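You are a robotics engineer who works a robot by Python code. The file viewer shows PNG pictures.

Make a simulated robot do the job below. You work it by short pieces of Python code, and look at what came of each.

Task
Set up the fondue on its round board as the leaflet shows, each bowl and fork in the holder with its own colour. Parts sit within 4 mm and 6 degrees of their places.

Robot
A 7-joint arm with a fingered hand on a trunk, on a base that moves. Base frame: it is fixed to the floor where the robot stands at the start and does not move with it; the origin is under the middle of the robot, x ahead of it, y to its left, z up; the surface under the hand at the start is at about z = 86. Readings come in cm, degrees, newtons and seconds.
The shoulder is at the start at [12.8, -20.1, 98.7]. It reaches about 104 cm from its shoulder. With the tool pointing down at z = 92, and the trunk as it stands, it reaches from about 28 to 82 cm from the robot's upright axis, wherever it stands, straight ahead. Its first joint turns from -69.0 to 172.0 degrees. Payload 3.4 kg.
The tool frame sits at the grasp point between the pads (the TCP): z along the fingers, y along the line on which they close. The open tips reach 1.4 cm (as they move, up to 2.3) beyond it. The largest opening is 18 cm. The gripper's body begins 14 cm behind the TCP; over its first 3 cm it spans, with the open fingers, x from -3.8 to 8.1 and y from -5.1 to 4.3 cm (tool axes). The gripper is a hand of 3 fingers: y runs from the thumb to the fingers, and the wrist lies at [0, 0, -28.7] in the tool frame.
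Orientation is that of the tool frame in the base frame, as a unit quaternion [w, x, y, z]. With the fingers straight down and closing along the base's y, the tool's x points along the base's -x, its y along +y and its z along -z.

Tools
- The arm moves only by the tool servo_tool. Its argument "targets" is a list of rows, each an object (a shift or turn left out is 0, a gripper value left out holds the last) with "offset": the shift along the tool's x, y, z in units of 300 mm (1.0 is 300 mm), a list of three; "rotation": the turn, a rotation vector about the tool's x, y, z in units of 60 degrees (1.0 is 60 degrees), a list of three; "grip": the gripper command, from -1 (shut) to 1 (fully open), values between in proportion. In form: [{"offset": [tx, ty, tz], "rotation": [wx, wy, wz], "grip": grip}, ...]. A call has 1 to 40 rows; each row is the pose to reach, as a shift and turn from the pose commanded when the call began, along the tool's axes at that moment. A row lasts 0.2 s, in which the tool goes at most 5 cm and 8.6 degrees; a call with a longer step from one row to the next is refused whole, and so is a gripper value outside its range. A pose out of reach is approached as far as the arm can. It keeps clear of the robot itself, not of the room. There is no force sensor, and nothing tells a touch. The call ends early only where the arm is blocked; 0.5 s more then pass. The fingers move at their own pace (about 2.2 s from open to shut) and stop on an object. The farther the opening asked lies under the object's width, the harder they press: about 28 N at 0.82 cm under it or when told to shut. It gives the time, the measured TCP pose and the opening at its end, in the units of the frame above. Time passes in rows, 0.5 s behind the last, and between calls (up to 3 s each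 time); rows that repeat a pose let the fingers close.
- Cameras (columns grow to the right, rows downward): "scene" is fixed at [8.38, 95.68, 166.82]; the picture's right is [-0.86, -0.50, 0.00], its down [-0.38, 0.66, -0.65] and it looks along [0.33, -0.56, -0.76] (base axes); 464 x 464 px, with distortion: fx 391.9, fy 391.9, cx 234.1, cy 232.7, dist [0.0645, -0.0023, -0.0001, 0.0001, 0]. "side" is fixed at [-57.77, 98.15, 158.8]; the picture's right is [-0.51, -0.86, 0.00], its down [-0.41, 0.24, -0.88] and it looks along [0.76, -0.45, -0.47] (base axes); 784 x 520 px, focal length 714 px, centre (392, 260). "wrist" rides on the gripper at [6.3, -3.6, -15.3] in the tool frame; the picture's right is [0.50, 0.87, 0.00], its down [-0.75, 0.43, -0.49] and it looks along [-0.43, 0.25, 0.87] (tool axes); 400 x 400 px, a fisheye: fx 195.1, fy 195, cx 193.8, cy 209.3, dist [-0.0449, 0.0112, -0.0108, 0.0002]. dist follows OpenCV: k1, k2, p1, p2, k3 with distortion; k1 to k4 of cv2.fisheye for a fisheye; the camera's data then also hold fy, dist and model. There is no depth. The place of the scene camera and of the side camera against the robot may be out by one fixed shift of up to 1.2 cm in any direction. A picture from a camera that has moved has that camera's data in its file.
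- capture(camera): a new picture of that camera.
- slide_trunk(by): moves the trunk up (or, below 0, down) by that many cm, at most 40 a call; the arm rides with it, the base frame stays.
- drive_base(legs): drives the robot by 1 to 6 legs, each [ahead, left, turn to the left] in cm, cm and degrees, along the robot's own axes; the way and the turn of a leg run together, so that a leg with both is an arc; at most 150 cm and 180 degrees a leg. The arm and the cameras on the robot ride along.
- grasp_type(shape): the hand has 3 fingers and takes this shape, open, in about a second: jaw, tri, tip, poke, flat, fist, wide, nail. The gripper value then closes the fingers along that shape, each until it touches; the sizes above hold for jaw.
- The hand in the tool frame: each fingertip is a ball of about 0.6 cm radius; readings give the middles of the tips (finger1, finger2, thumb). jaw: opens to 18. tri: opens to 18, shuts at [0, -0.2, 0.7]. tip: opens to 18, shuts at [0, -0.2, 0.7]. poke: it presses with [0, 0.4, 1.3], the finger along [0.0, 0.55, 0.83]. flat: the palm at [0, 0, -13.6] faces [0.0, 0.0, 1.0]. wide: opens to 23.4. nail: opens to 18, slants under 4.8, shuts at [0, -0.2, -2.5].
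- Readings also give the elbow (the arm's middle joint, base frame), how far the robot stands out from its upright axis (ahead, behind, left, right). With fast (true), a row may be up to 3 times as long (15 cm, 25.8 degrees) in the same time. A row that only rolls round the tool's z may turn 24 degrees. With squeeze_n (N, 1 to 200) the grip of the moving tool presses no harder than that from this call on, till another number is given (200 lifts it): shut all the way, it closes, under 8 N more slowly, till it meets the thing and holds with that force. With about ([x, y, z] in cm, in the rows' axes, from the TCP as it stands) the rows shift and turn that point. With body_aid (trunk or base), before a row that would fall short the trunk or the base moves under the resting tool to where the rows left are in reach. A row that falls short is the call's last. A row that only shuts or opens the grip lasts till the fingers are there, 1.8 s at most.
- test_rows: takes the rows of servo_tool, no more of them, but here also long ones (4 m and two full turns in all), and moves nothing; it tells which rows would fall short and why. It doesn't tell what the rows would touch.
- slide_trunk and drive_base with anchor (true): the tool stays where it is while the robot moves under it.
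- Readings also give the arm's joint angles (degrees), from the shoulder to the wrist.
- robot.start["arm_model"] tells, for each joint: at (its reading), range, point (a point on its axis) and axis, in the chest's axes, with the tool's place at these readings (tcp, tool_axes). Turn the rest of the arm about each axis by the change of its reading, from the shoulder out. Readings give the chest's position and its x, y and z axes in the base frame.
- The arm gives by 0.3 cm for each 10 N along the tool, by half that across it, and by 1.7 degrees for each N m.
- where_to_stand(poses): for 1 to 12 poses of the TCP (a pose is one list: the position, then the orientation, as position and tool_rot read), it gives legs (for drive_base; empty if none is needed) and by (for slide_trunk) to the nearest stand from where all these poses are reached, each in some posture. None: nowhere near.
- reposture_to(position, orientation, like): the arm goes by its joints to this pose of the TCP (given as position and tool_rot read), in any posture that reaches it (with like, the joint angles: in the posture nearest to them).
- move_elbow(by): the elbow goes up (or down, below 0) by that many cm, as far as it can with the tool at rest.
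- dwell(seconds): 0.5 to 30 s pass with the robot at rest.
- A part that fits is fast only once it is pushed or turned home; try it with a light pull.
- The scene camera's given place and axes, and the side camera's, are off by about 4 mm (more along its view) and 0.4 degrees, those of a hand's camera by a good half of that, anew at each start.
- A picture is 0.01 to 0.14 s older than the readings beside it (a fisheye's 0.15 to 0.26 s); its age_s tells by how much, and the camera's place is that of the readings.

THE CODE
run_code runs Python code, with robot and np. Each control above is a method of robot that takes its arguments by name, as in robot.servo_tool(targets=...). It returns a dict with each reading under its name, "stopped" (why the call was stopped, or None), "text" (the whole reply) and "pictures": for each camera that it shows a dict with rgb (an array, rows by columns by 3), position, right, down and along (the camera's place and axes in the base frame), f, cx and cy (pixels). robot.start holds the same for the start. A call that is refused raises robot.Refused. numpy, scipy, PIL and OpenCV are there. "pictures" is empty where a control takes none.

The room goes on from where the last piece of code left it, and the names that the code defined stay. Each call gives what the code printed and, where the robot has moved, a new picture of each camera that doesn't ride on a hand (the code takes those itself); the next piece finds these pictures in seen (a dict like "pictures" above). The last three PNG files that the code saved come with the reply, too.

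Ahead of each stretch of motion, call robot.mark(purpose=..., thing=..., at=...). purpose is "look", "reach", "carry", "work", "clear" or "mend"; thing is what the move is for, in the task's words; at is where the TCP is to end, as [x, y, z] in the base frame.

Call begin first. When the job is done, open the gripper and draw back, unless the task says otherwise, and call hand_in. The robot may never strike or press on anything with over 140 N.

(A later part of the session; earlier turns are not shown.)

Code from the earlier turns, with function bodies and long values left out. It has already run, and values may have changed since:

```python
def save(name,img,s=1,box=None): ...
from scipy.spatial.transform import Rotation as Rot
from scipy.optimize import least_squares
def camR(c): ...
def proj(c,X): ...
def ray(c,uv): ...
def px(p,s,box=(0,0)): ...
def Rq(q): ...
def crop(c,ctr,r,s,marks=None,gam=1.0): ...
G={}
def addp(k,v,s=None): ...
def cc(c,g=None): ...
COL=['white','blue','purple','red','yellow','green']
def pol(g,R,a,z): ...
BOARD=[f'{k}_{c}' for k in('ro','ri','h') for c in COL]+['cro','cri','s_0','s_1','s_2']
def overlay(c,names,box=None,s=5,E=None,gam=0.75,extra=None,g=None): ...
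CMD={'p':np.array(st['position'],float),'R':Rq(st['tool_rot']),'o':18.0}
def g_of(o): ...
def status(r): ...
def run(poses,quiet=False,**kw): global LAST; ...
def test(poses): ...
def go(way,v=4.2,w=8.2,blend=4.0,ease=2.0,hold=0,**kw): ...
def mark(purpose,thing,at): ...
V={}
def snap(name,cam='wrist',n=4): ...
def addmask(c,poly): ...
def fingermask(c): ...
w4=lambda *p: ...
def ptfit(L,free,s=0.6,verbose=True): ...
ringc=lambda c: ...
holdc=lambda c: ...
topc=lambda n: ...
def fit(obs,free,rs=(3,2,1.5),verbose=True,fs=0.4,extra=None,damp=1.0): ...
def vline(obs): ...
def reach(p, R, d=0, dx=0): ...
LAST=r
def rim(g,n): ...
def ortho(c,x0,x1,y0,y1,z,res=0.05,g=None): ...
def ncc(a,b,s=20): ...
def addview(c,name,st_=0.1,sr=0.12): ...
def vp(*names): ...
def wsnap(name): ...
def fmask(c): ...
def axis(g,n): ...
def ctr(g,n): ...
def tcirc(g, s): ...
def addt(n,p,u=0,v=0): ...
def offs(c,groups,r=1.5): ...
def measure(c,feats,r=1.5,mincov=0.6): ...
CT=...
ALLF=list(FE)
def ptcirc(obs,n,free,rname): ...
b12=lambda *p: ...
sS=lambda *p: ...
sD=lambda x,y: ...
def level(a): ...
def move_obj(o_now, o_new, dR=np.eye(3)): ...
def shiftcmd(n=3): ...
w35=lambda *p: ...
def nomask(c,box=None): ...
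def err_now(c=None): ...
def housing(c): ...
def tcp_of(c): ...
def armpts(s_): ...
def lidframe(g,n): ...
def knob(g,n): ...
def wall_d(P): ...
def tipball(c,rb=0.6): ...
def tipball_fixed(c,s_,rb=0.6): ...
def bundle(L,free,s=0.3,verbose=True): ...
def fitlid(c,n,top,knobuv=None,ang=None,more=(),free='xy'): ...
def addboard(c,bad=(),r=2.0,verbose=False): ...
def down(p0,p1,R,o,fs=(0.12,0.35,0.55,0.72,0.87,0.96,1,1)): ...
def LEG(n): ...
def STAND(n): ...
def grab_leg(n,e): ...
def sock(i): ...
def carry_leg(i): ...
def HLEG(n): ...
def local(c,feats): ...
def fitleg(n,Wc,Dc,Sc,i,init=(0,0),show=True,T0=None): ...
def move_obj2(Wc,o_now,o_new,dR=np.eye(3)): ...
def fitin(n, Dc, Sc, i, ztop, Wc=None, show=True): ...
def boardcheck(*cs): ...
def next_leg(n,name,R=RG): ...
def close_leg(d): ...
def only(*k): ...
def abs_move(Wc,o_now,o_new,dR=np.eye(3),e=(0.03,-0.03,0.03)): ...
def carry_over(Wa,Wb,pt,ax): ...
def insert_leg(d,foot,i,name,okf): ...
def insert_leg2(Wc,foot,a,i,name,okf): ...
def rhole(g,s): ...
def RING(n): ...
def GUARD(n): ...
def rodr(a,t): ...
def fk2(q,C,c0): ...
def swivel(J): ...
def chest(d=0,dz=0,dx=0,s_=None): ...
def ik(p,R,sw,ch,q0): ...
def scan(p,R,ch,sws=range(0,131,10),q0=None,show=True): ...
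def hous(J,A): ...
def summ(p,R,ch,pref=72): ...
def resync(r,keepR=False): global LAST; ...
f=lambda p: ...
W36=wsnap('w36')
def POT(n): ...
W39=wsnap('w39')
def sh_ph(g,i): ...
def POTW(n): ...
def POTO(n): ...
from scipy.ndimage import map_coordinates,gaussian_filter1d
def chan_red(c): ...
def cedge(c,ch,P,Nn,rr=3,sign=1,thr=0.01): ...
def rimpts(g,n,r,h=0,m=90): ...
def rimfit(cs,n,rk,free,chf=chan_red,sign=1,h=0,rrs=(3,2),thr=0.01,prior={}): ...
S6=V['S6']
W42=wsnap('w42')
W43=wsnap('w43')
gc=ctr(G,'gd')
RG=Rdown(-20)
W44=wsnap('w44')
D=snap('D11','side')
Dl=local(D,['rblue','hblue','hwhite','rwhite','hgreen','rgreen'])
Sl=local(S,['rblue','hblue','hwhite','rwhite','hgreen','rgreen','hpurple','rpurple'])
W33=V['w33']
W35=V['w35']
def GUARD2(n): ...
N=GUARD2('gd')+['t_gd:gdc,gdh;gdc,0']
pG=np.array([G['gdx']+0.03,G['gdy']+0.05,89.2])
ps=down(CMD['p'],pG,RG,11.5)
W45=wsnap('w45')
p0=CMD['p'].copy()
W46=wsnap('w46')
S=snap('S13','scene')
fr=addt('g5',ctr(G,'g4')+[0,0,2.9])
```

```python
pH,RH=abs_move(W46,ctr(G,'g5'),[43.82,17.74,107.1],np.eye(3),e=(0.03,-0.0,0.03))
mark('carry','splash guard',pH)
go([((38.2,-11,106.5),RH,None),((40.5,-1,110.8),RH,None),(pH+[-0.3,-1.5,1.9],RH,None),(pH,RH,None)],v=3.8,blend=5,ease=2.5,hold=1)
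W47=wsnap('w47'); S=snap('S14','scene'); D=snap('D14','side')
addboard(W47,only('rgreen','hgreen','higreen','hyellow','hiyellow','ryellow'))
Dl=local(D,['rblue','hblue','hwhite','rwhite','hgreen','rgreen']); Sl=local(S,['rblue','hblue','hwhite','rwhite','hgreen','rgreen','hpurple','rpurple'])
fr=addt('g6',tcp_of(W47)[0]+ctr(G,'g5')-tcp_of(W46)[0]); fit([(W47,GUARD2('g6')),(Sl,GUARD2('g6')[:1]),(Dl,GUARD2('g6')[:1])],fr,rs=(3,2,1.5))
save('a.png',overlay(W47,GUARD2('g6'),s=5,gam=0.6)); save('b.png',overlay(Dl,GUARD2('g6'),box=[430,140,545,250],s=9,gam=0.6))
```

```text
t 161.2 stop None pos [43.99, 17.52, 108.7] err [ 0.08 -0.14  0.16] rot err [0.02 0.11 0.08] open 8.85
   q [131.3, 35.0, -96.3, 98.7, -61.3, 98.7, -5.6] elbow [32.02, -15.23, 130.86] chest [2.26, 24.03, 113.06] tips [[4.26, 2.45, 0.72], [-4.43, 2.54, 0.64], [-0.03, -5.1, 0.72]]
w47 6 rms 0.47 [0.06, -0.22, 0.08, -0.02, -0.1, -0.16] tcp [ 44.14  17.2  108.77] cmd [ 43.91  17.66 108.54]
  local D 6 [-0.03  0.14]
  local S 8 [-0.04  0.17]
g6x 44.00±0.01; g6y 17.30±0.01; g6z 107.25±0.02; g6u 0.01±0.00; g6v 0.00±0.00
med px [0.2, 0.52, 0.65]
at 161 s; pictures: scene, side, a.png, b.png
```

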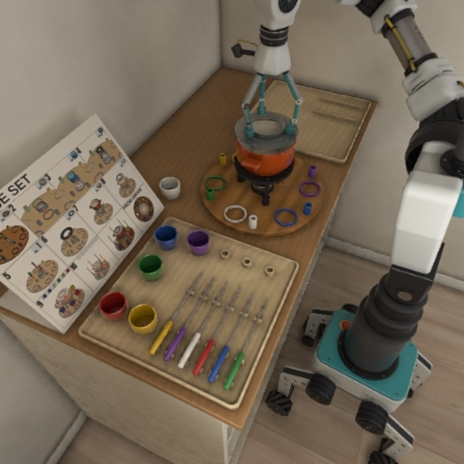

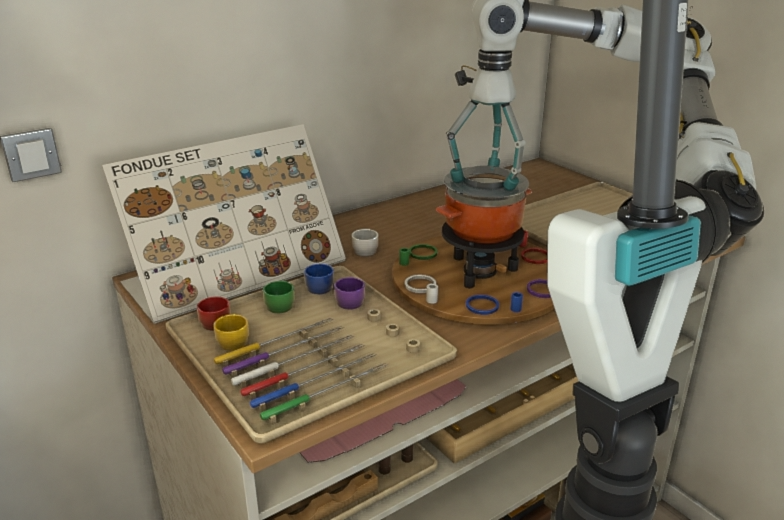

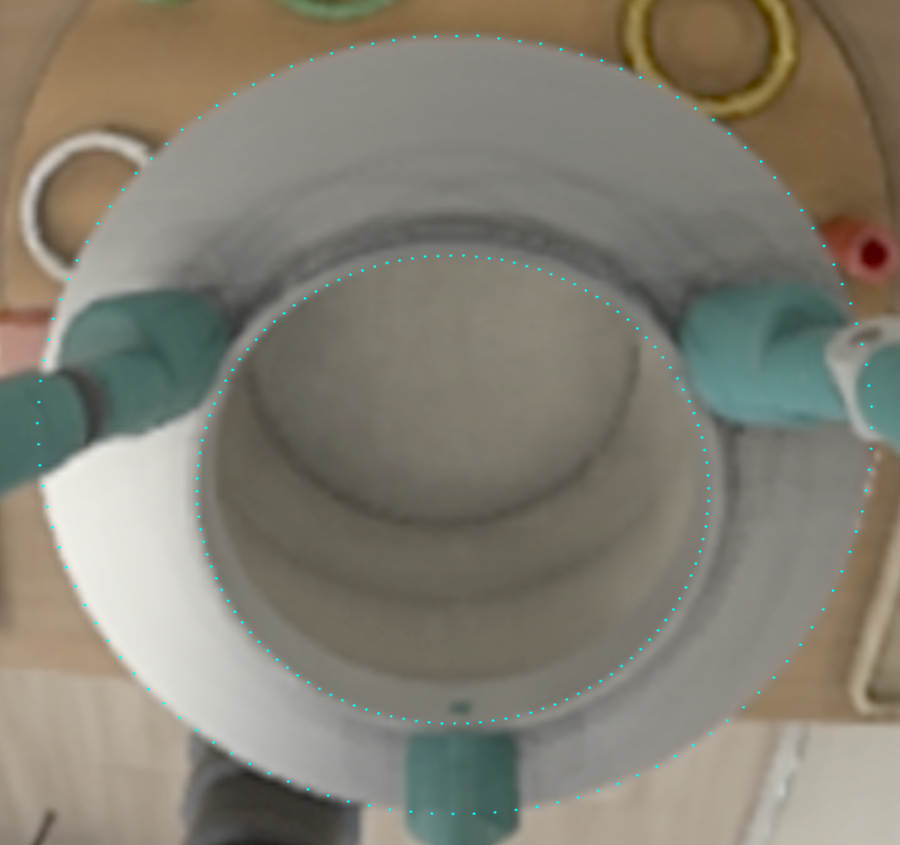

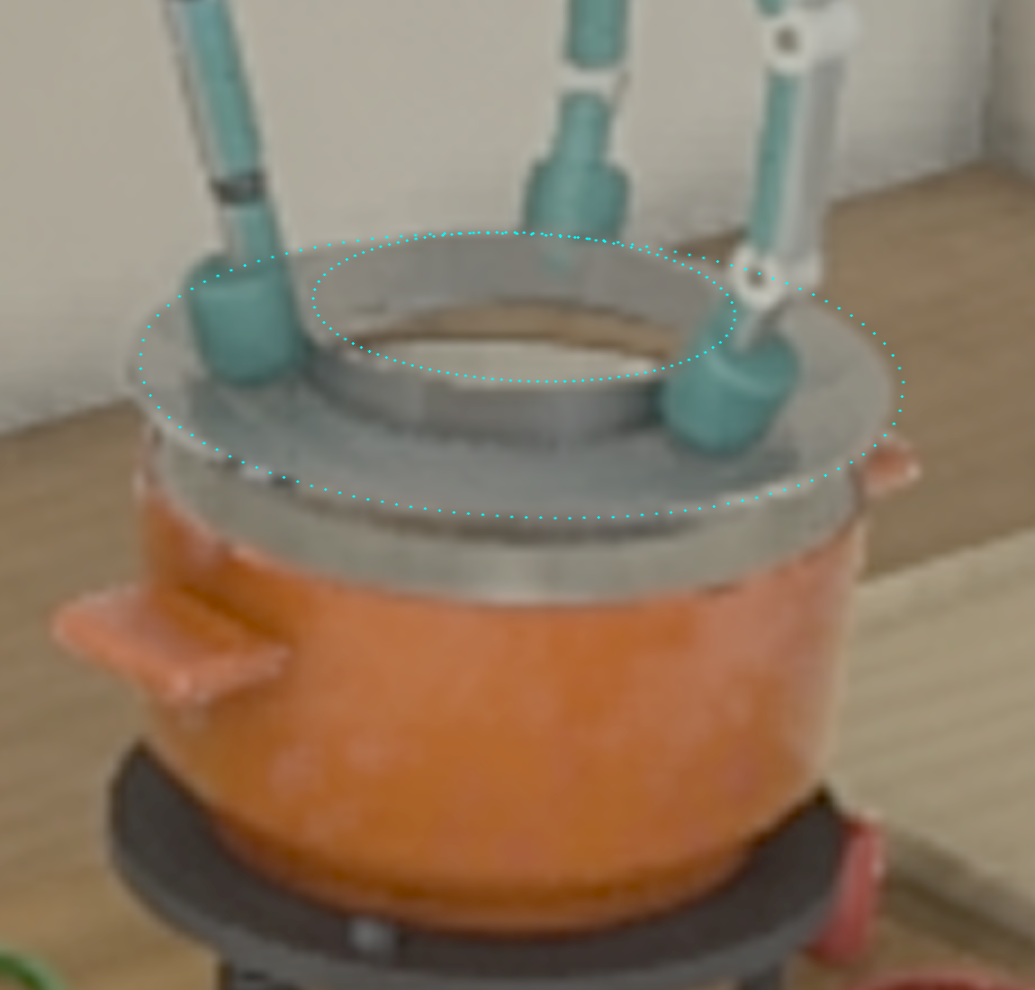

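```python
fr=addt('g7',ctr(G,'g6')); fit([(Sl,GUARD2('g7')),(Dl,GUARD2('g7'))],fr,rs=(3,2,1.5))
for k in vp('w47'): G[k]=0.
m=measure(W47,[f for f in ALLF if f!='rc'],2.0,0.5); print([(l[3],np.round(l[2]-proj(cc(W47),l[1](G))[0],2).tolist()) for l in m])
print(tcp_of(W47)[0], W47['pic_pos']-W47['position'])
fr=addt('g6',ctr(G,'g6')); fit([(W47,GUARD2('g6'))],fr,rs=(3,2,1.5))
save('a.png',overlay(W47,BOARD if isinstance(BOARD,list) else BOARD(),box=[80,40,320,260],s=4.5,gam=0.6)); save('b.png',np.hstack([overlay(Dl,GUARD2('g7'),box=[435,150,540,230],s=7,gam=0.6),overlay(Sl,GUARD2('g7'),box=[228,100,308,170],s=8,gam=0.6)]))
```

```text
g7x 43.91±0.07; g7y 17.66±0.08; g7z 107.29±0.05; g7u -0.01±0.00; g7v 0.00±0.00
med px [0.19, 0.22]
[('rwhite', [-1.49, 0.22]), ('hiblue', [-0.98, 0.91]), ('hipurple', [1.13, 0.35]), ('hred', [-2.18, -0.55]), ('hired', [-2.26, -0.55]), ('ryellow', [-0.54, 0.11]), ('hyellow', [-2.26, -0.01]), ('hiyellow', [-1.55, -0.85]), ('rgreen', [0.9, 0.31]), ('hgreen', [-0.17, 0.83]), ('higreen', [-1.64, 0.69])]
[ 44.0638938   17.45226063 108.69602543] [ 0.05417138 -0.05134685  0.00681302]
g6x 43.93±0.01; g6y 17.54±0.01; g6z 107.22±0.03; g6u 0.00±0.01; g6v -0.00±0.01
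med px [0.18]
at 161 s; pictures: a.png, b.png
```

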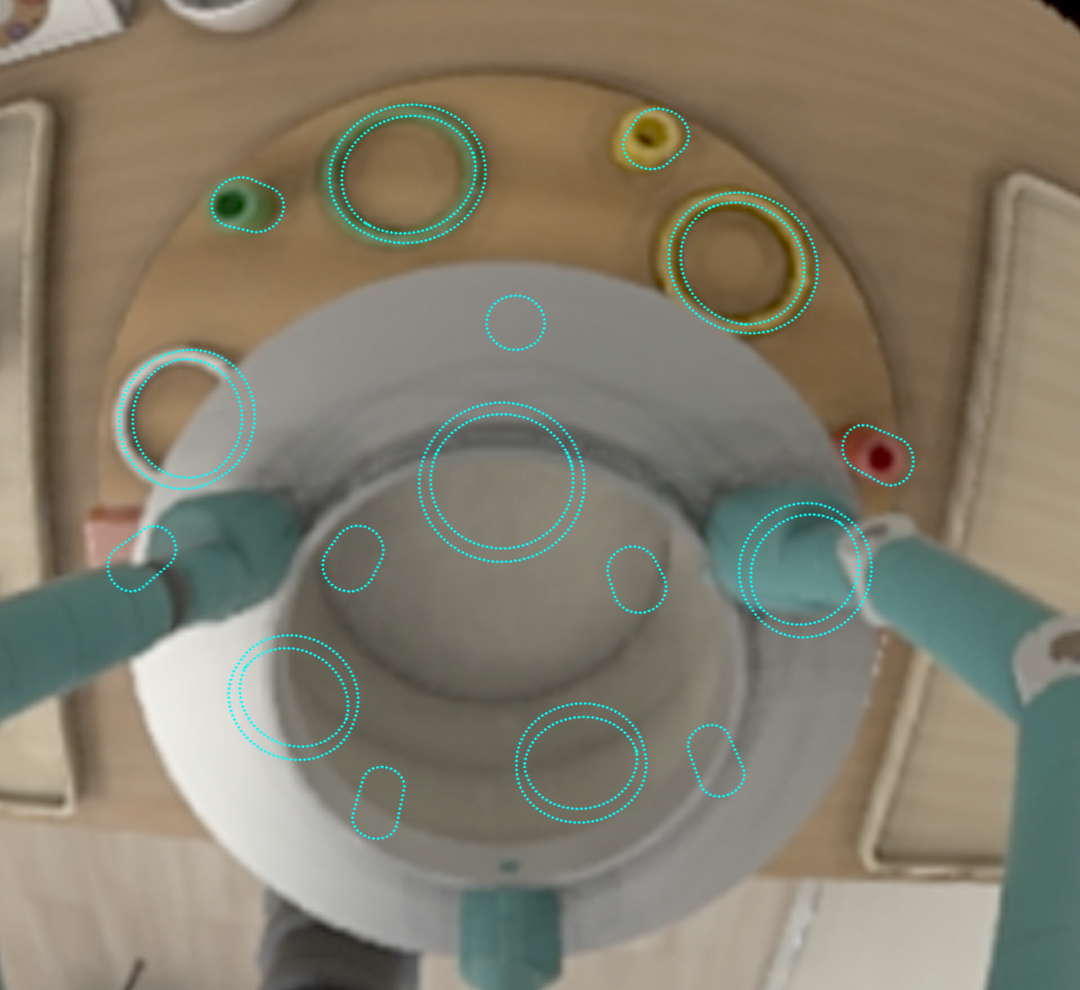

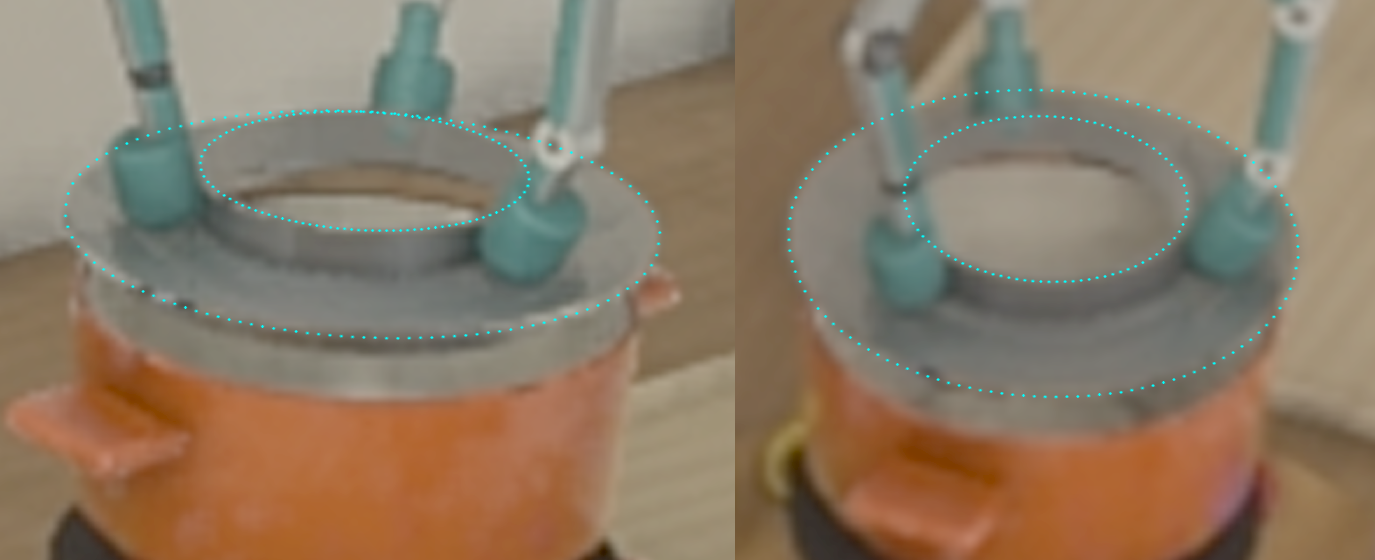

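```python
W48=wsnap('w48'); S=snap('S15','scene'); D=snap('D15','side')
print(W48['pic_pos'],W47['pic_pos'])
m=measure(W48,['rwhite','hred','hired','ryellow','hyellow','hiyellow','rgreen','hgreen','higreen'],2.5,0.5); print([(l[3],np.round(l[2]-proj(cc(W48),l[1](G))[0],2).tolist()) for l in m])
addboard(W48,only('rgreen','hgreen','higreen','hyellow','hiyellow','ryellow','hired','rwhite'),r=2.5)
Dl=local(D,['rblue','hblue','hwhite','rwhite','hgreen','rgreen']); Sl=local(S,['rblue','hblue','hwhite','rwhite','hgreen','rgreen','hpurple','rpurple'])
fit([(Sl,GUARD2('g7')),(Dl,GUARD2('g7'))],['g7'+k for k in 'xyzuv'],rs=(2,1.5))
fit([(W48,GUARD2('g6'))],['g6'+k for k in 'xyzuv'],rs=(3,2,1.5))
d=np.abs(W48['rgb'].astype(float)-W47['rgb']).mean(2); save('a.png',np.clip(d*8,0,255).astype(np.uint8),2)
save('b.png',overlay(W48,BOARD,box=[80,40,320,260],s=4.5,gam=0.6))
```

```text
[ 51.25  18.66 124.03] [ 51.25  18.66 124.03]
[('rwhite', [-1.45, 0.23]), ('hred', [-2.99, -1.71]), ('hired', [-2.25, -0.55]), ('ryellow', [-2.05, -0.13]), ('hyellow', [-2.24, -0.02]), ('hiyellow', [-1.59, -0.89]), ('rgreen', [0.91, 0.28]), ('hgreen', [-0.08, 0.75]), ('higreen', [-1.65, 0.7])]
w48 8 rms 0.42 [0.05, -0.22, 0.13, -0.01, -0.12, -0.15] tcp [ 44.13  17.19 108.82] cmd [ 43.91  17.66 108.54]
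  local D 6 [-0.03  0.14]
  local S 8 [-0.03  0.17]
g7x 43.89±0.07; g7y 17.68±0.08; g7z 107.30±0.05; g7u -0.01±0.00; g7v 0.00±0.00
med px [0.2, 0.21]
g6x 44.08±0.02; g6y 17.31±0.02; g6z 107.35±0.03; g6u 0.07±0.01; g6v 0.03±0.01
med px [0.39]
at 161 s; pictures: a.png, b.png
```

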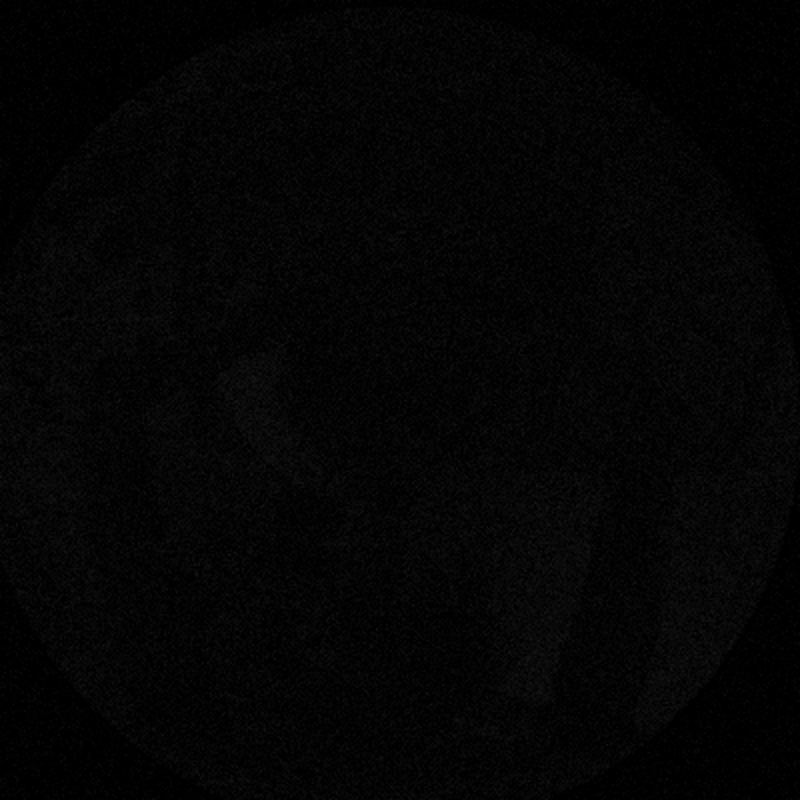

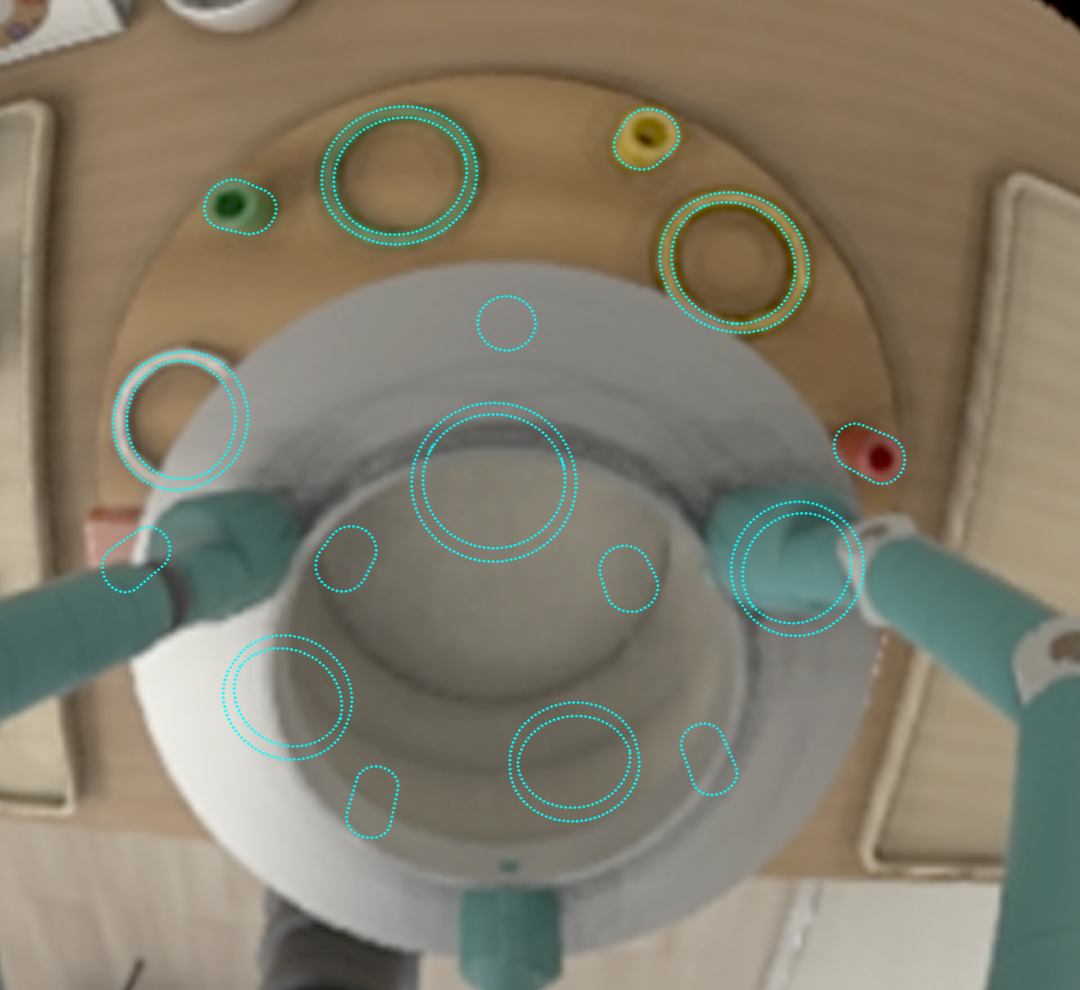

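```python
def darkpts(c,P,N2,rr=2.5):
    ch=c['rgb'].astype(float).mean(2); t=np.arange(-rr,rr+.01,0.1); out=[]
    for p,n in zip(P,N2):
        q=p+np.outer(t,n); v=map_coordinates(ch,[q[:,1],q[:,0]],order=3); g=gaussian_filter1d(v,6,order=2,mode='nearest'); k=np.argmax(g)
        out.append(p+n*t[k] if 0<k<len(t)-1 else None)
    return out
def floorfit(c,n,free,sel=None):
    c2=cc(c)
    for it in range(2):
        P=proj(c2,rimpts(G,n,G['pfr'],G['pfh'])); T=np.roll(P,-1,0)-np.roll(P,1,0); N2=np.c_[T[:,1],-T[:,0]]; N2/=np.linalg.norm(N2,axis=1)[:,None]
        e=darkpts(c,P,N2,3 if it==0 else 2); k=[i for i,x in enumerate(e) if x is not None and (sel is None or sel(P[i]))]; e=np.array([e[i] for i in k]); g=dict(G)
        def f(x): g.update(zip(free,x)); return np.sum((proj(c2,rimpts(g,n,g['pfr'],g['pfh'])[k])-e)*N2[k],1)
        s=least_squares(f,[G[k_] for k_ in free],loss='cauchy',f_scale=0.2); G.update(zip(free,s.x))
    print({k_:round(float(G[k_]),3) for k_ in free},len(k),np.median(np.abs(s.fun)).round(2))
addp('pfr',5.55); addp('pfh',-7.6)
floorfit(W39,'pt',['pfr','pfh'])
addt('pq',ctr(G,'p4')); floorfit(W43,'pq',['pqx','pqy'])
addt('pq',ctr(G,'p5')); floorfit(W48,'pq',['pqx','pqy'],sel=lambda p:p[1]>166)
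addt('g6',[44.0,17.3,107.3]); fit([(W48,GUARD2('g6'))],['g6'+k for k in 'xyz'],rs=(3,2,1.5))
for Wc in (W46,W47,W43,W42,W36):
    R=Rq(Wc['st']['tool_rot']); print(np.degrees(Rot.from_matrix(R.T@camR(Wc).T@camR(CT)).as_rotvec()).round(2), (R.T@(Wc['pic_pos']-np.array(Wc['st']['position']))).round(2))
save('a.png',overlay(W48,GUARD2('g6'),s=5,gam=0.6,extra=rimpts(G,'pq',G['pfr'],G['pfh'])))
```

```text
{'pfr': 5.541, 'pfh': -7.227} 90 0.14
{'pqx': 43.823, 'pqy': 17.722} 90 0.2
{'pqx': 44.039, 'pqy': 17.768} 40 0.18
g6x 44.00±0.01; g6y 17.28±0.01; g6z 107.36±0.02
med px [0.19]
[-0.04  0.03 -0.07] [  6.26  -3.56 -15.33]
[ 0.05  0.08 -0.03] [  6.41  -3.54 -15.34]
[ 0.01 -0.09  0.14] [  6.29  -3.51 -15.25]
[-0.01  0.08 -0.13] [  6.33  -3.6  -15.39]
[ 0.08  0.08 -0.08] [  6.08  -3.76 -15.37]
at 161 s; pictures: a.png
```

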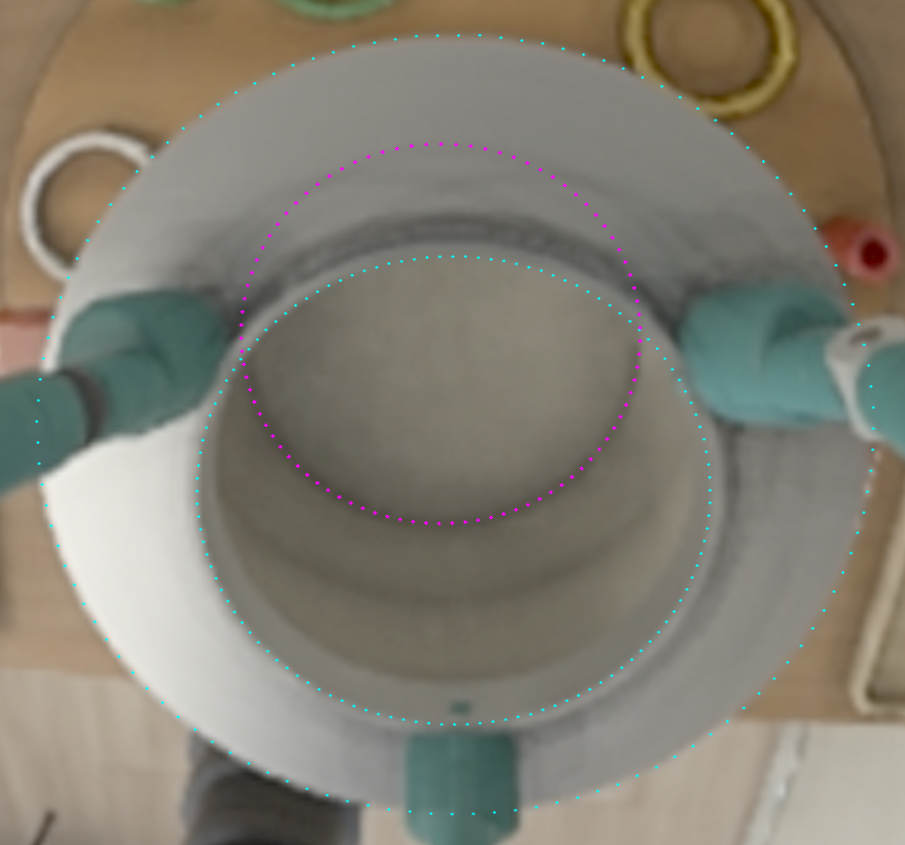

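```python
p1=np.array([43.92,17.72,107.85])
mark('carry','splash guard',[43.9,17.7,106.6])
run(down(CMD['p'],p1,RH,0.0,fs=(0.3,0.65,0.9,1)))
W49=wsnap('w49'); S=snap('S16','scene'); D=snap('D16','side')
print('raw',tcp_of(W49)[0])
addboard(W49,only('rgreen','hgreen','higreen','hyellow','hiyellow','ryellow','hired','rwhite'),r=2.5)
Dl=local(D,['rblue','hblue','hwhite','rwhite','hgreen','rgreen']); Sl=local(S,['rblue','hblue','hwhite','rwhite','hgreen','rgreen','hpurple','rpurple'])
addt('g7',[43.85,17.75,106.5]); fit([(Sl,GUARD2('g7')),(Dl,GUARD2('g7'))],['g7'+k for k in 'xyzuv'],rs=(3,2,1.5))
addt('g6',tcp_of(W49)[0]+[-0.13,0.08,-1.48]); fit([(W49,GUARD2('g6'))],['g6'+k for k in 'xyz'],rs=(3,2,1.5))
addt('pq',ctr(G,'p5')); floorfit(W49,'pq',['pqx','pqy'],sel=lambda p:p[1]>166)
save('b.png',np.hstack([overlay(Dl,GUARD2('g7'),box=[435,150,540,230],s=7,gam=0.6),overlay(Sl,GUARD2('g7'),box=[228,100,308,170],s=8,gam=0.6)]))
```

```text
t 162.3 stop None pos [43.97, 17.66, 107.96] err [ 0.05 -0.06  0.11] rot err [0.13 0.09 0.08] open 8.85
   q [130.8, 35.2, -96.4, 99.6, -61.7, 98.1, -5.2] elbow [31.94, -15.6, 130.47] chest [2.25, 24.01, 113.06] tips [[4.2, 2.49, 0.69], [-4.49, 2.49, 0.63], [0.07, -5.15, 0.73]]
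raw [ 43.89098304  17.60019219 108.0293172 ]
w49 8 rms 0.37 [0.14, 0.01, -0.03, -0.11, 0.01, -0.03] tcp [ 44.05  17.62 107.98] cmd [ 43.92  17.72 107.85]
  local D 6 [-0.03  0.14]
  local S 8 [-0.07  0.16]
g7x 43.80±0.07; g7y 17.70±0.08; g7z 106.54±0.05; g7u -0.00±0.00; g7v 0.00±0.00
med px [0.22, 0.19]
g6x 43.90±0.01; g6y 17.74±0.01; g6z 106.52±0.02
med px [0.2]
{'pqx': 43.966, 'pqy': 17.748} 42 0.22
at 162 s; pictures: scene, side, b.png
```

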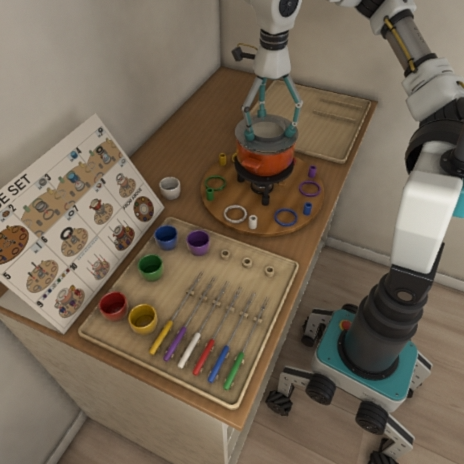

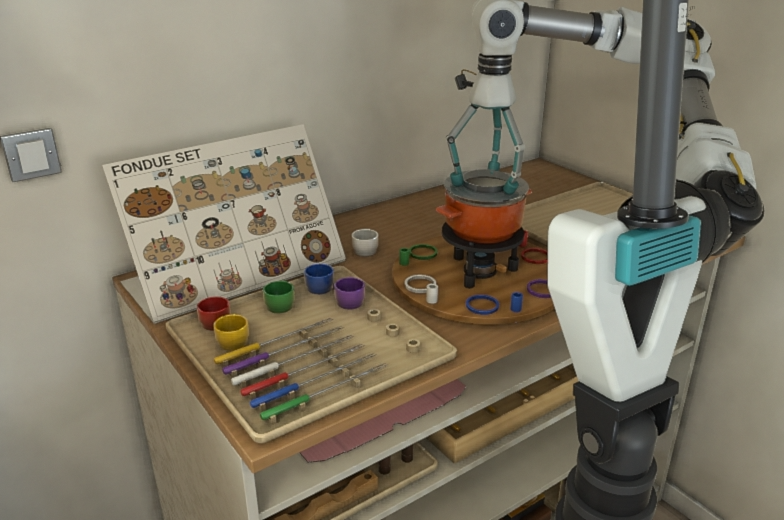

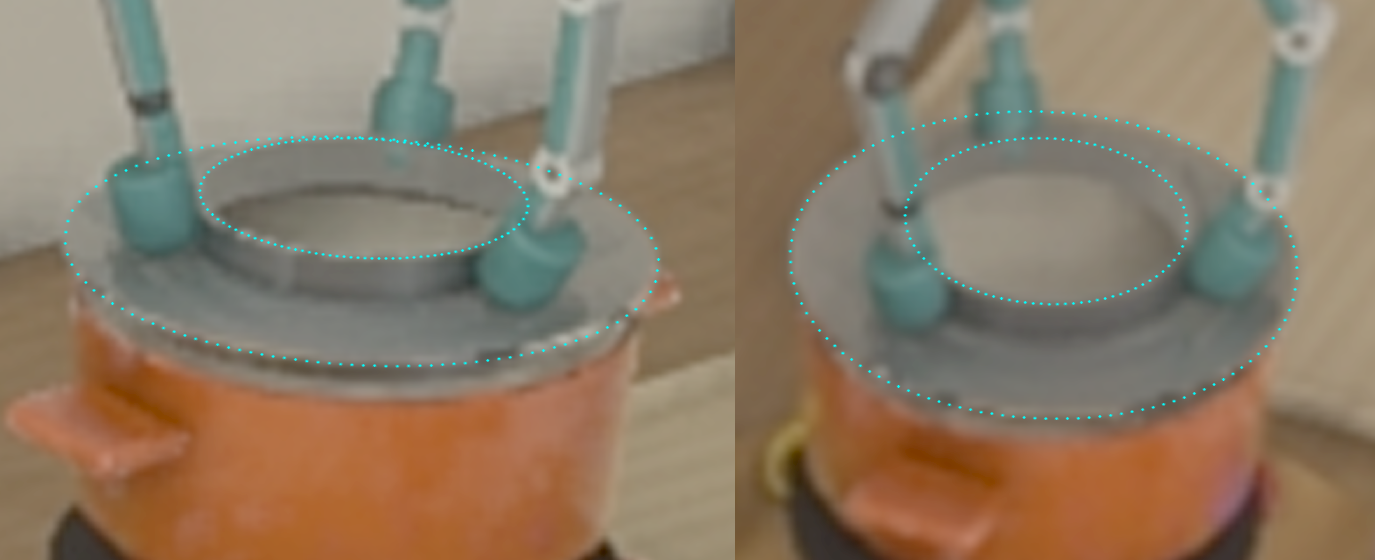

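```python
p2=p1+[0.0,0.03,-1.42]
mark('carry','splash guard',p2)
run(down(CMD['p'],p2,RH,0.0,fs=(0.15,0.35,0.55,0.75,0.9,1,1)))
W50=wsnap('w50'); S=snap('S17','scene'); D=snap('D17','side')
addboard(W50,only('rgreen','hgreen','higreen','hyellow','hiyellow','ryellow','hired','rwhite'),r=2.5)
Dl=local(D,['rblue','hblue','hwhite','rwhite','hgreen','rgreen']); Sl=local(S,['rblue','hblue','hwhite','rwhite','hgreen','rgreen','hpurple','rpurple'])
addt('g7',[43.85,17.75,105.2]); fit([(Sl,GUARD2('g7')),(Dl,GUARD2('g7'))],['g7'+k for k in 'xyzuv'],rs=(3,2,1.5))
addt('g6',tcp_of(W50)[0]+[-0.13,0.08,-1.48]); fit([(W50,GUARD2('g6'))],['g6'+k for k in 'xyz'],rs=(3,2,1.5))
save('b.png',np.hstack([overlay(Dl,GUARD2('g7'),box=[435,160,540,240],s=7,gam=0.6),overlay(Sl,GUARD2('g7'),box=[228,105,308,175],s=8,gam=0.6)]))
```

```text
t 163.8 stop None pos [43.7, 17.69, 106.67] err [-0.22 -0.06  0.24] rot err [ 0.09 -0.13  0.19] open 8.85
   q [129.8, 35.4, -96.6, 101.0, -62.7, 96.8, -4.3] elbow [32.49, -15.39, 130.06] chest [2.22, 24.02, 113.07] tips [[4.2, 2.49, 0.69], [-4.49, 2.49, 0.63], [0.07, -5.15, 0.73]]
w50 8 rms 0.17 [0.11, 0.01, -0.09, -0.08, 0.01, -0.02] tcp [ 43.84  17.7  106.65] cmd [ 43.92  17.75 106.43]
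  local D 6 [-0.03  0.14]
  local S 8 [-0.05  0.17]
g7x 43.65±0.08; g7y 17.83±0.09; g7z 105.30±0.06; g7u -0.01±0.00; g7v 0.00±0.00
med px [0.37, 0.2]
g6x 43.71±0.01; g6y 17.81±0.01; g6z 105.19±0.02
med px [0.18]
at 164 s; pictures: scene, side, b.png
```

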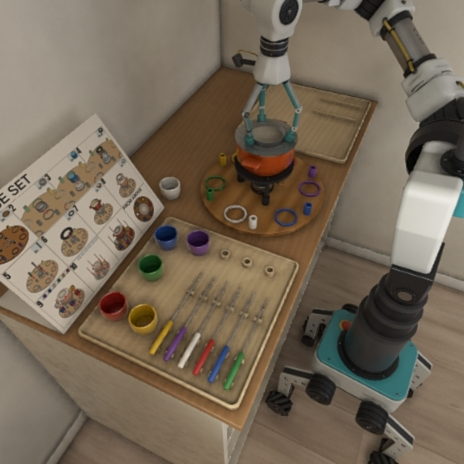

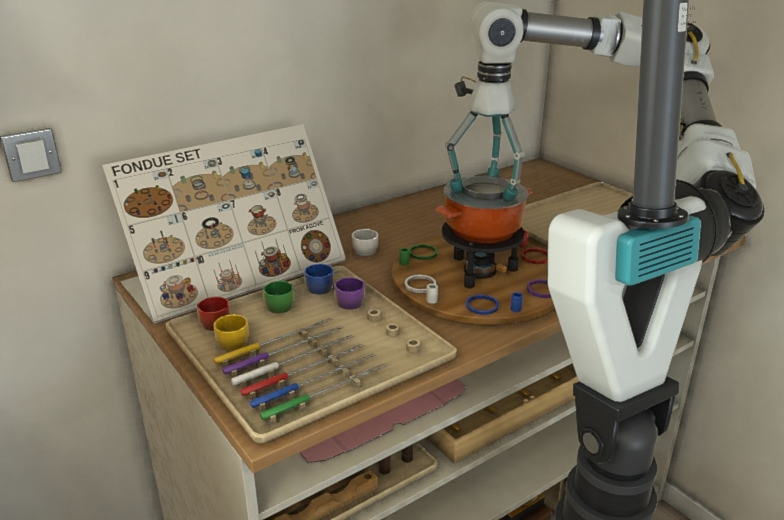

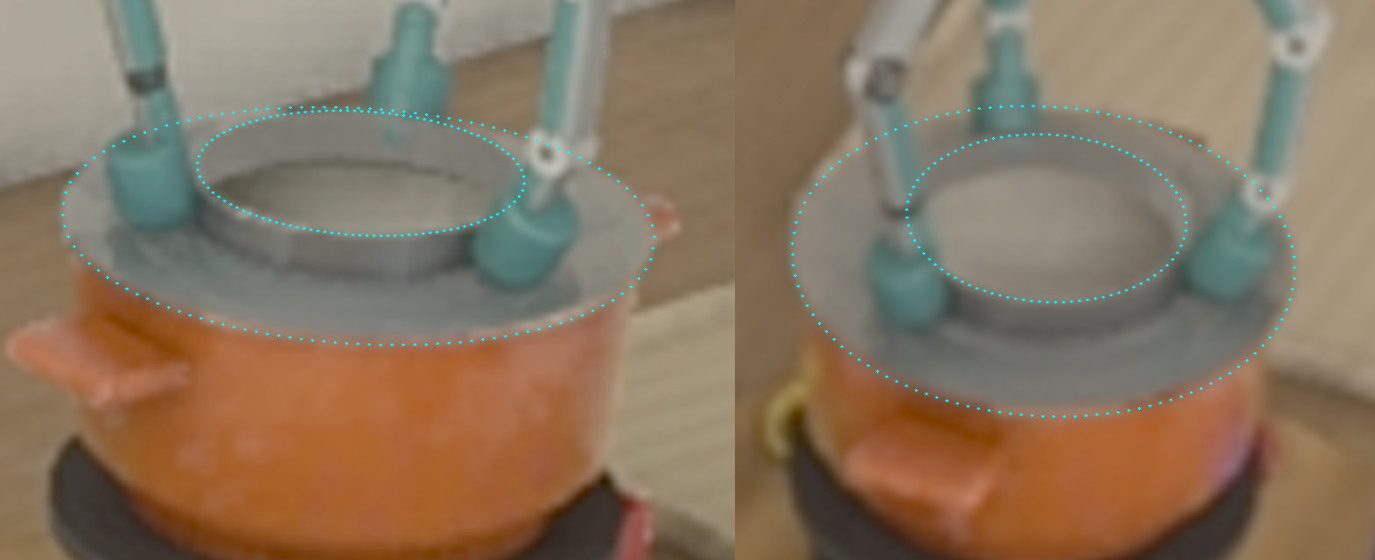

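```python
print({k:V[k]['st']['opening'] for k in V if V[k]['kind']=='W' and 'st' in V[k]})
print('rings',[(COL[i],np.round(pol(G,G['R1'],G['a1']+60*i,0)[:2],2).tolist(),round((G['bth']+G['a1']+60*i)%360,1)) for i in range(6)])
print('holders',[(COL[i],np.round(pol(G,G['R2'],G['a2']+60*i,0)[:2],2).tolist(),round((G['bth']+G['a2']+60*i)%360,1)) for i in range(6)])
save('a.png',np.hstack([V['w20']['rgb'],V['w50']['rgb']]),2)
save('b.png',crop(D,(495,110),120,4,gam=0.7))
```

```text
{'w1': 8.95, 'w2': 8.95, 'w3': 0.21, 'w4': 0.34, 'w5': 0.33, 'w6': 7.42, 'w7': 4.55, 'w8': 4.43, 'w9': 6.32, 'w10': 7.91, 'w11': 3.24, 'w12': 1.34, 'w13': 0.0, 'w14': 7.26, 'w15': 5.52, 'w16': 5.28, 'w17': 5.28, 'w18': 4.03, 'w19': 0.99, 'w20': 0.87, 'w21': 0.79, 'w22': 0.92, 'w23': 0.93, 'w24': 1.05, 'w25': 4.19, 'w26': 1.0, 'w27': 1.0, 'w28': 1.14, 'w29': 3.81, 'w30': 0.83, 'w31': 0.98, 'w32': 4.66, 'w33': 18.0, 'w34': 16.08, 'w35': 15.96, 'w36': 15.93, 'w37': 15.93, 'w38': 15.92, 'w39': 18.0, 'w40': 14.86, 'w41': 14.85, 'w42': 14.82, 'w43': 14.79, 'w44': 11.56, 'w45': 8.94, 'w46': 8.85, 'w47': 8.85, 'w48': 8.85, 'w49': 8.85, 'w50': 8.85}
rings [('white', [44.94, 31.58], np.float64(85.3)), ('blue', [32.45, 25.69], np.float64(145.3)), ('purple', [31.3, 11.92], np.float64(205.3)), ('red', [42.66, 4.04], np.float64(265.3)), ('yellow', [55.16, 9.94], np.float64(325.3)), ('green', [56.3, 23.71], np.float64(25.3))]
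holders [('white', [38.87, 32.81], np.float64(108.2)), ('blue', [28.35, 21.04], np.float64(168.2)), ('purple', [33.28, 6.05], np.float64(228.2)), ('red', [48.73, 2.82], np.float64(288.2)), ('yellow', [59.25, 14.58], np.float64(348.2)), ('green', [54.32, 29.58], np.float64(48.2))]
at 164 s; pictures: a.png, b.png
```

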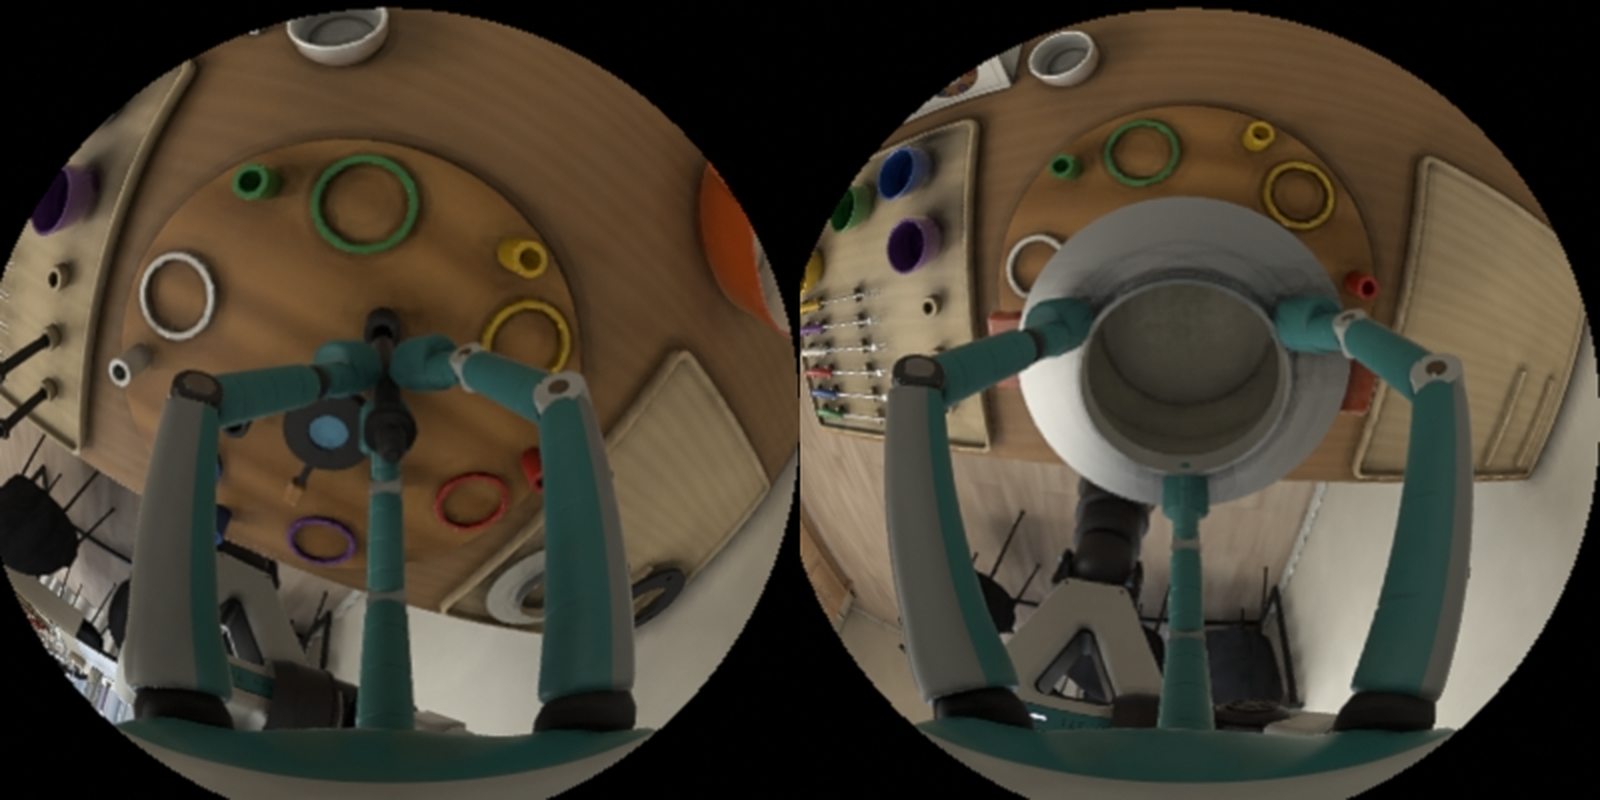

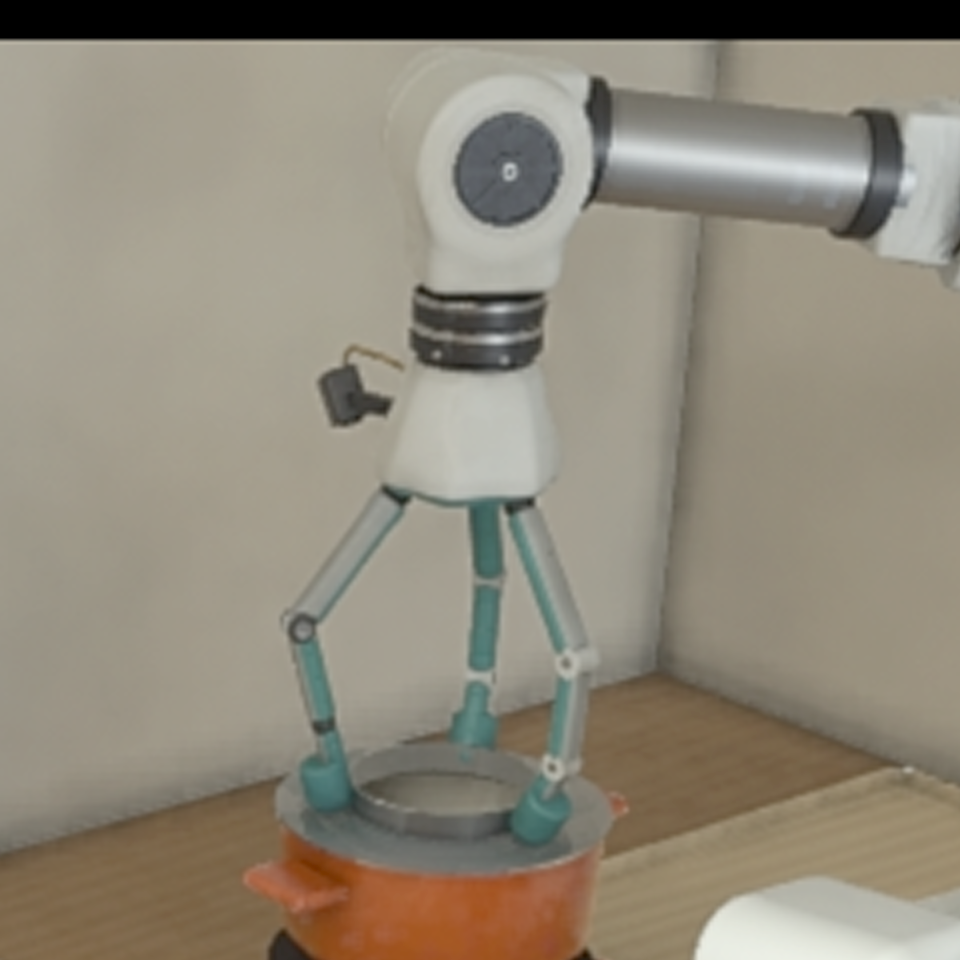

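```python
tc=cc(CT); u1=np.array([np.cos(np.radians(30)),np.sin(np.radians(30)),0]); n1=np.array([u1[1],-u1[0],0])
def fj(uv,off=0.6):
    d=ray(tc,np.array([uv]))[0]; t=(off-tc['position']@n1)/(d@n1); X=tc['position']+t*d; return round(X@u1,2),round(X[2],2)
print('closed',fj(px((558,387),2)),fj(px((465,357),2),0.5))
print('8.85',fj(px((637,368),2)),fj(px((545,320),2),0.5))
print('11.5',fj(px((710,403),2.2)),fj(px((617,346),2.2),0.5))
print('18',fj(px((718,402),2.2)),fj(px((670,323),2.2),0.5))
print(robot.start['arm_model']); print(LAST['text'])
```

```text
closed (np.float64(5.37), np.float64(-6.79)) (np.float64(3.56), np.float64(-2.26))
8.85 (np.float64(7.31), np.float64(-7.67)) (np.float64(6.73), np.float64(-2.52))
11.5 (np.float64(7.51), np.float64(-7.77)) (np.float64(7.32), np.float64(-2.71))
18 (np.float64(7.67), np.float64(-7.88)) (np.float64(9.35), np.float64(-2.93))
{'at': [168.41, -23.57, -68.14, 56.57, -42.06, 109.46, -170.6], 'range': [[-66.0, 170.0], [-23.0, 147.0], [-147.0, 147.0], [2.0, 144.0], [-164.0, 164.0], [-115.0, 115.0], [-172.0, 172.0]], 'point': [[1.6, -12.62, -0.05], [1.6, -20.11, -0.05], [3.68, -15.49, 10.33], [7.14, -1.99, 33.6], [5.37, 8.15, 39.39], [-7.14, 29.54, 43.07], [-5.1, 29.54, 37.96]], 'axis': [[0.0, -1.0, -0.0001], [0.9804, 0.0001, -0.197], [0.1805, 0.3999, 0.8986], [-0.8806, -0.3413, 0.3288], [-0.2662, 0.9302, 0.2526], [-0.9164, -0.163, -0.3655], [0.3705, 0.0001, -0.9289]], 'slides': [False, False, False, False, False, False, False], 'tcp': [3.5, 29.54, 16.39], 'tool_axes': [[-0.9289, 0.0003, -0.3705], [0.0003, 1.0, 0.0003], [0.3705, 0.0001, -0.9289]]}
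time_s: 163.8
position: [43.7, 17.69, 106.67]
tool_rot: [-0.001, 0.985, -0.172, 0.001]
opening: 8.85
shape: jaw
fingertips: [[4.2, 2.49, 0.69], [-4.49, 2.49, 0.63], [0.07, -5.15, 0.73]]
joint angles: [129.8, 35.4, -96.6, 101.0, -62.7, 96.8, -4.3]
elbow: [32.49, -15.39, 130.06]
joints allow a turn about the tool's z of: [200.0, -170.0]
trunk travel left (down, up): [-23.7, 30.5]
robot x, y, heading: [-2.28, 24.17, 0.1]
stands out: [57.0, 26.5, 25.4, 47.4]
chest position: [2.22, 24.02, 113.07]
chest axes: [[0.9897, 0.0004, -0.1432], [0.0001, 1.0, 0.0035], [0.1432, -0.0035, 0.9897]]
at 164 s; pictures: none, as the robot has not moved
```

```python
B0=dict(white=(66.3,32.2,90.4),blue=(55.8,48.4,90.8),purple=(47.7,45.8,90.8),green=(53.1,57.8,90.8),red=(53.6,70.1,90.8),yellow=(45.9,69.4,90.8))
for k,p in B0.items(): addt('B'+k,p)
for k,v in dict(wr=3.1,wi=2.8,wc=2.5,wf=2.3,wH=4.2).items(): addp(k,v)
def BOWL(n): return [f't_{n}:wr,0;wr,-wc;wf,-wH',f'th_{n}:wi,0']
Sb=nomask(V['S11']); Db=nomask(V['D11'])
ims=[]
for k in B0:
    row_=[]
    for c,r in ((Sb,20),(Db,26),(V['w42'],26),(V['w18'],36),(V['w32'],36)):
        u=proj(cc(c),ctr(G,'B'+k)-[0,0,2])[0].round(); im=overlay(c,BOWL('B'+k),box=[*(u-r),*(u+r)],s=110/r+1e-6,gam=0.6); row_.append(im[:220,:220])
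    ims.append(np.hstack(row_))
save('a.png',np.vstack(ims))
```

```text
at 164 s; pictures: a.png
```

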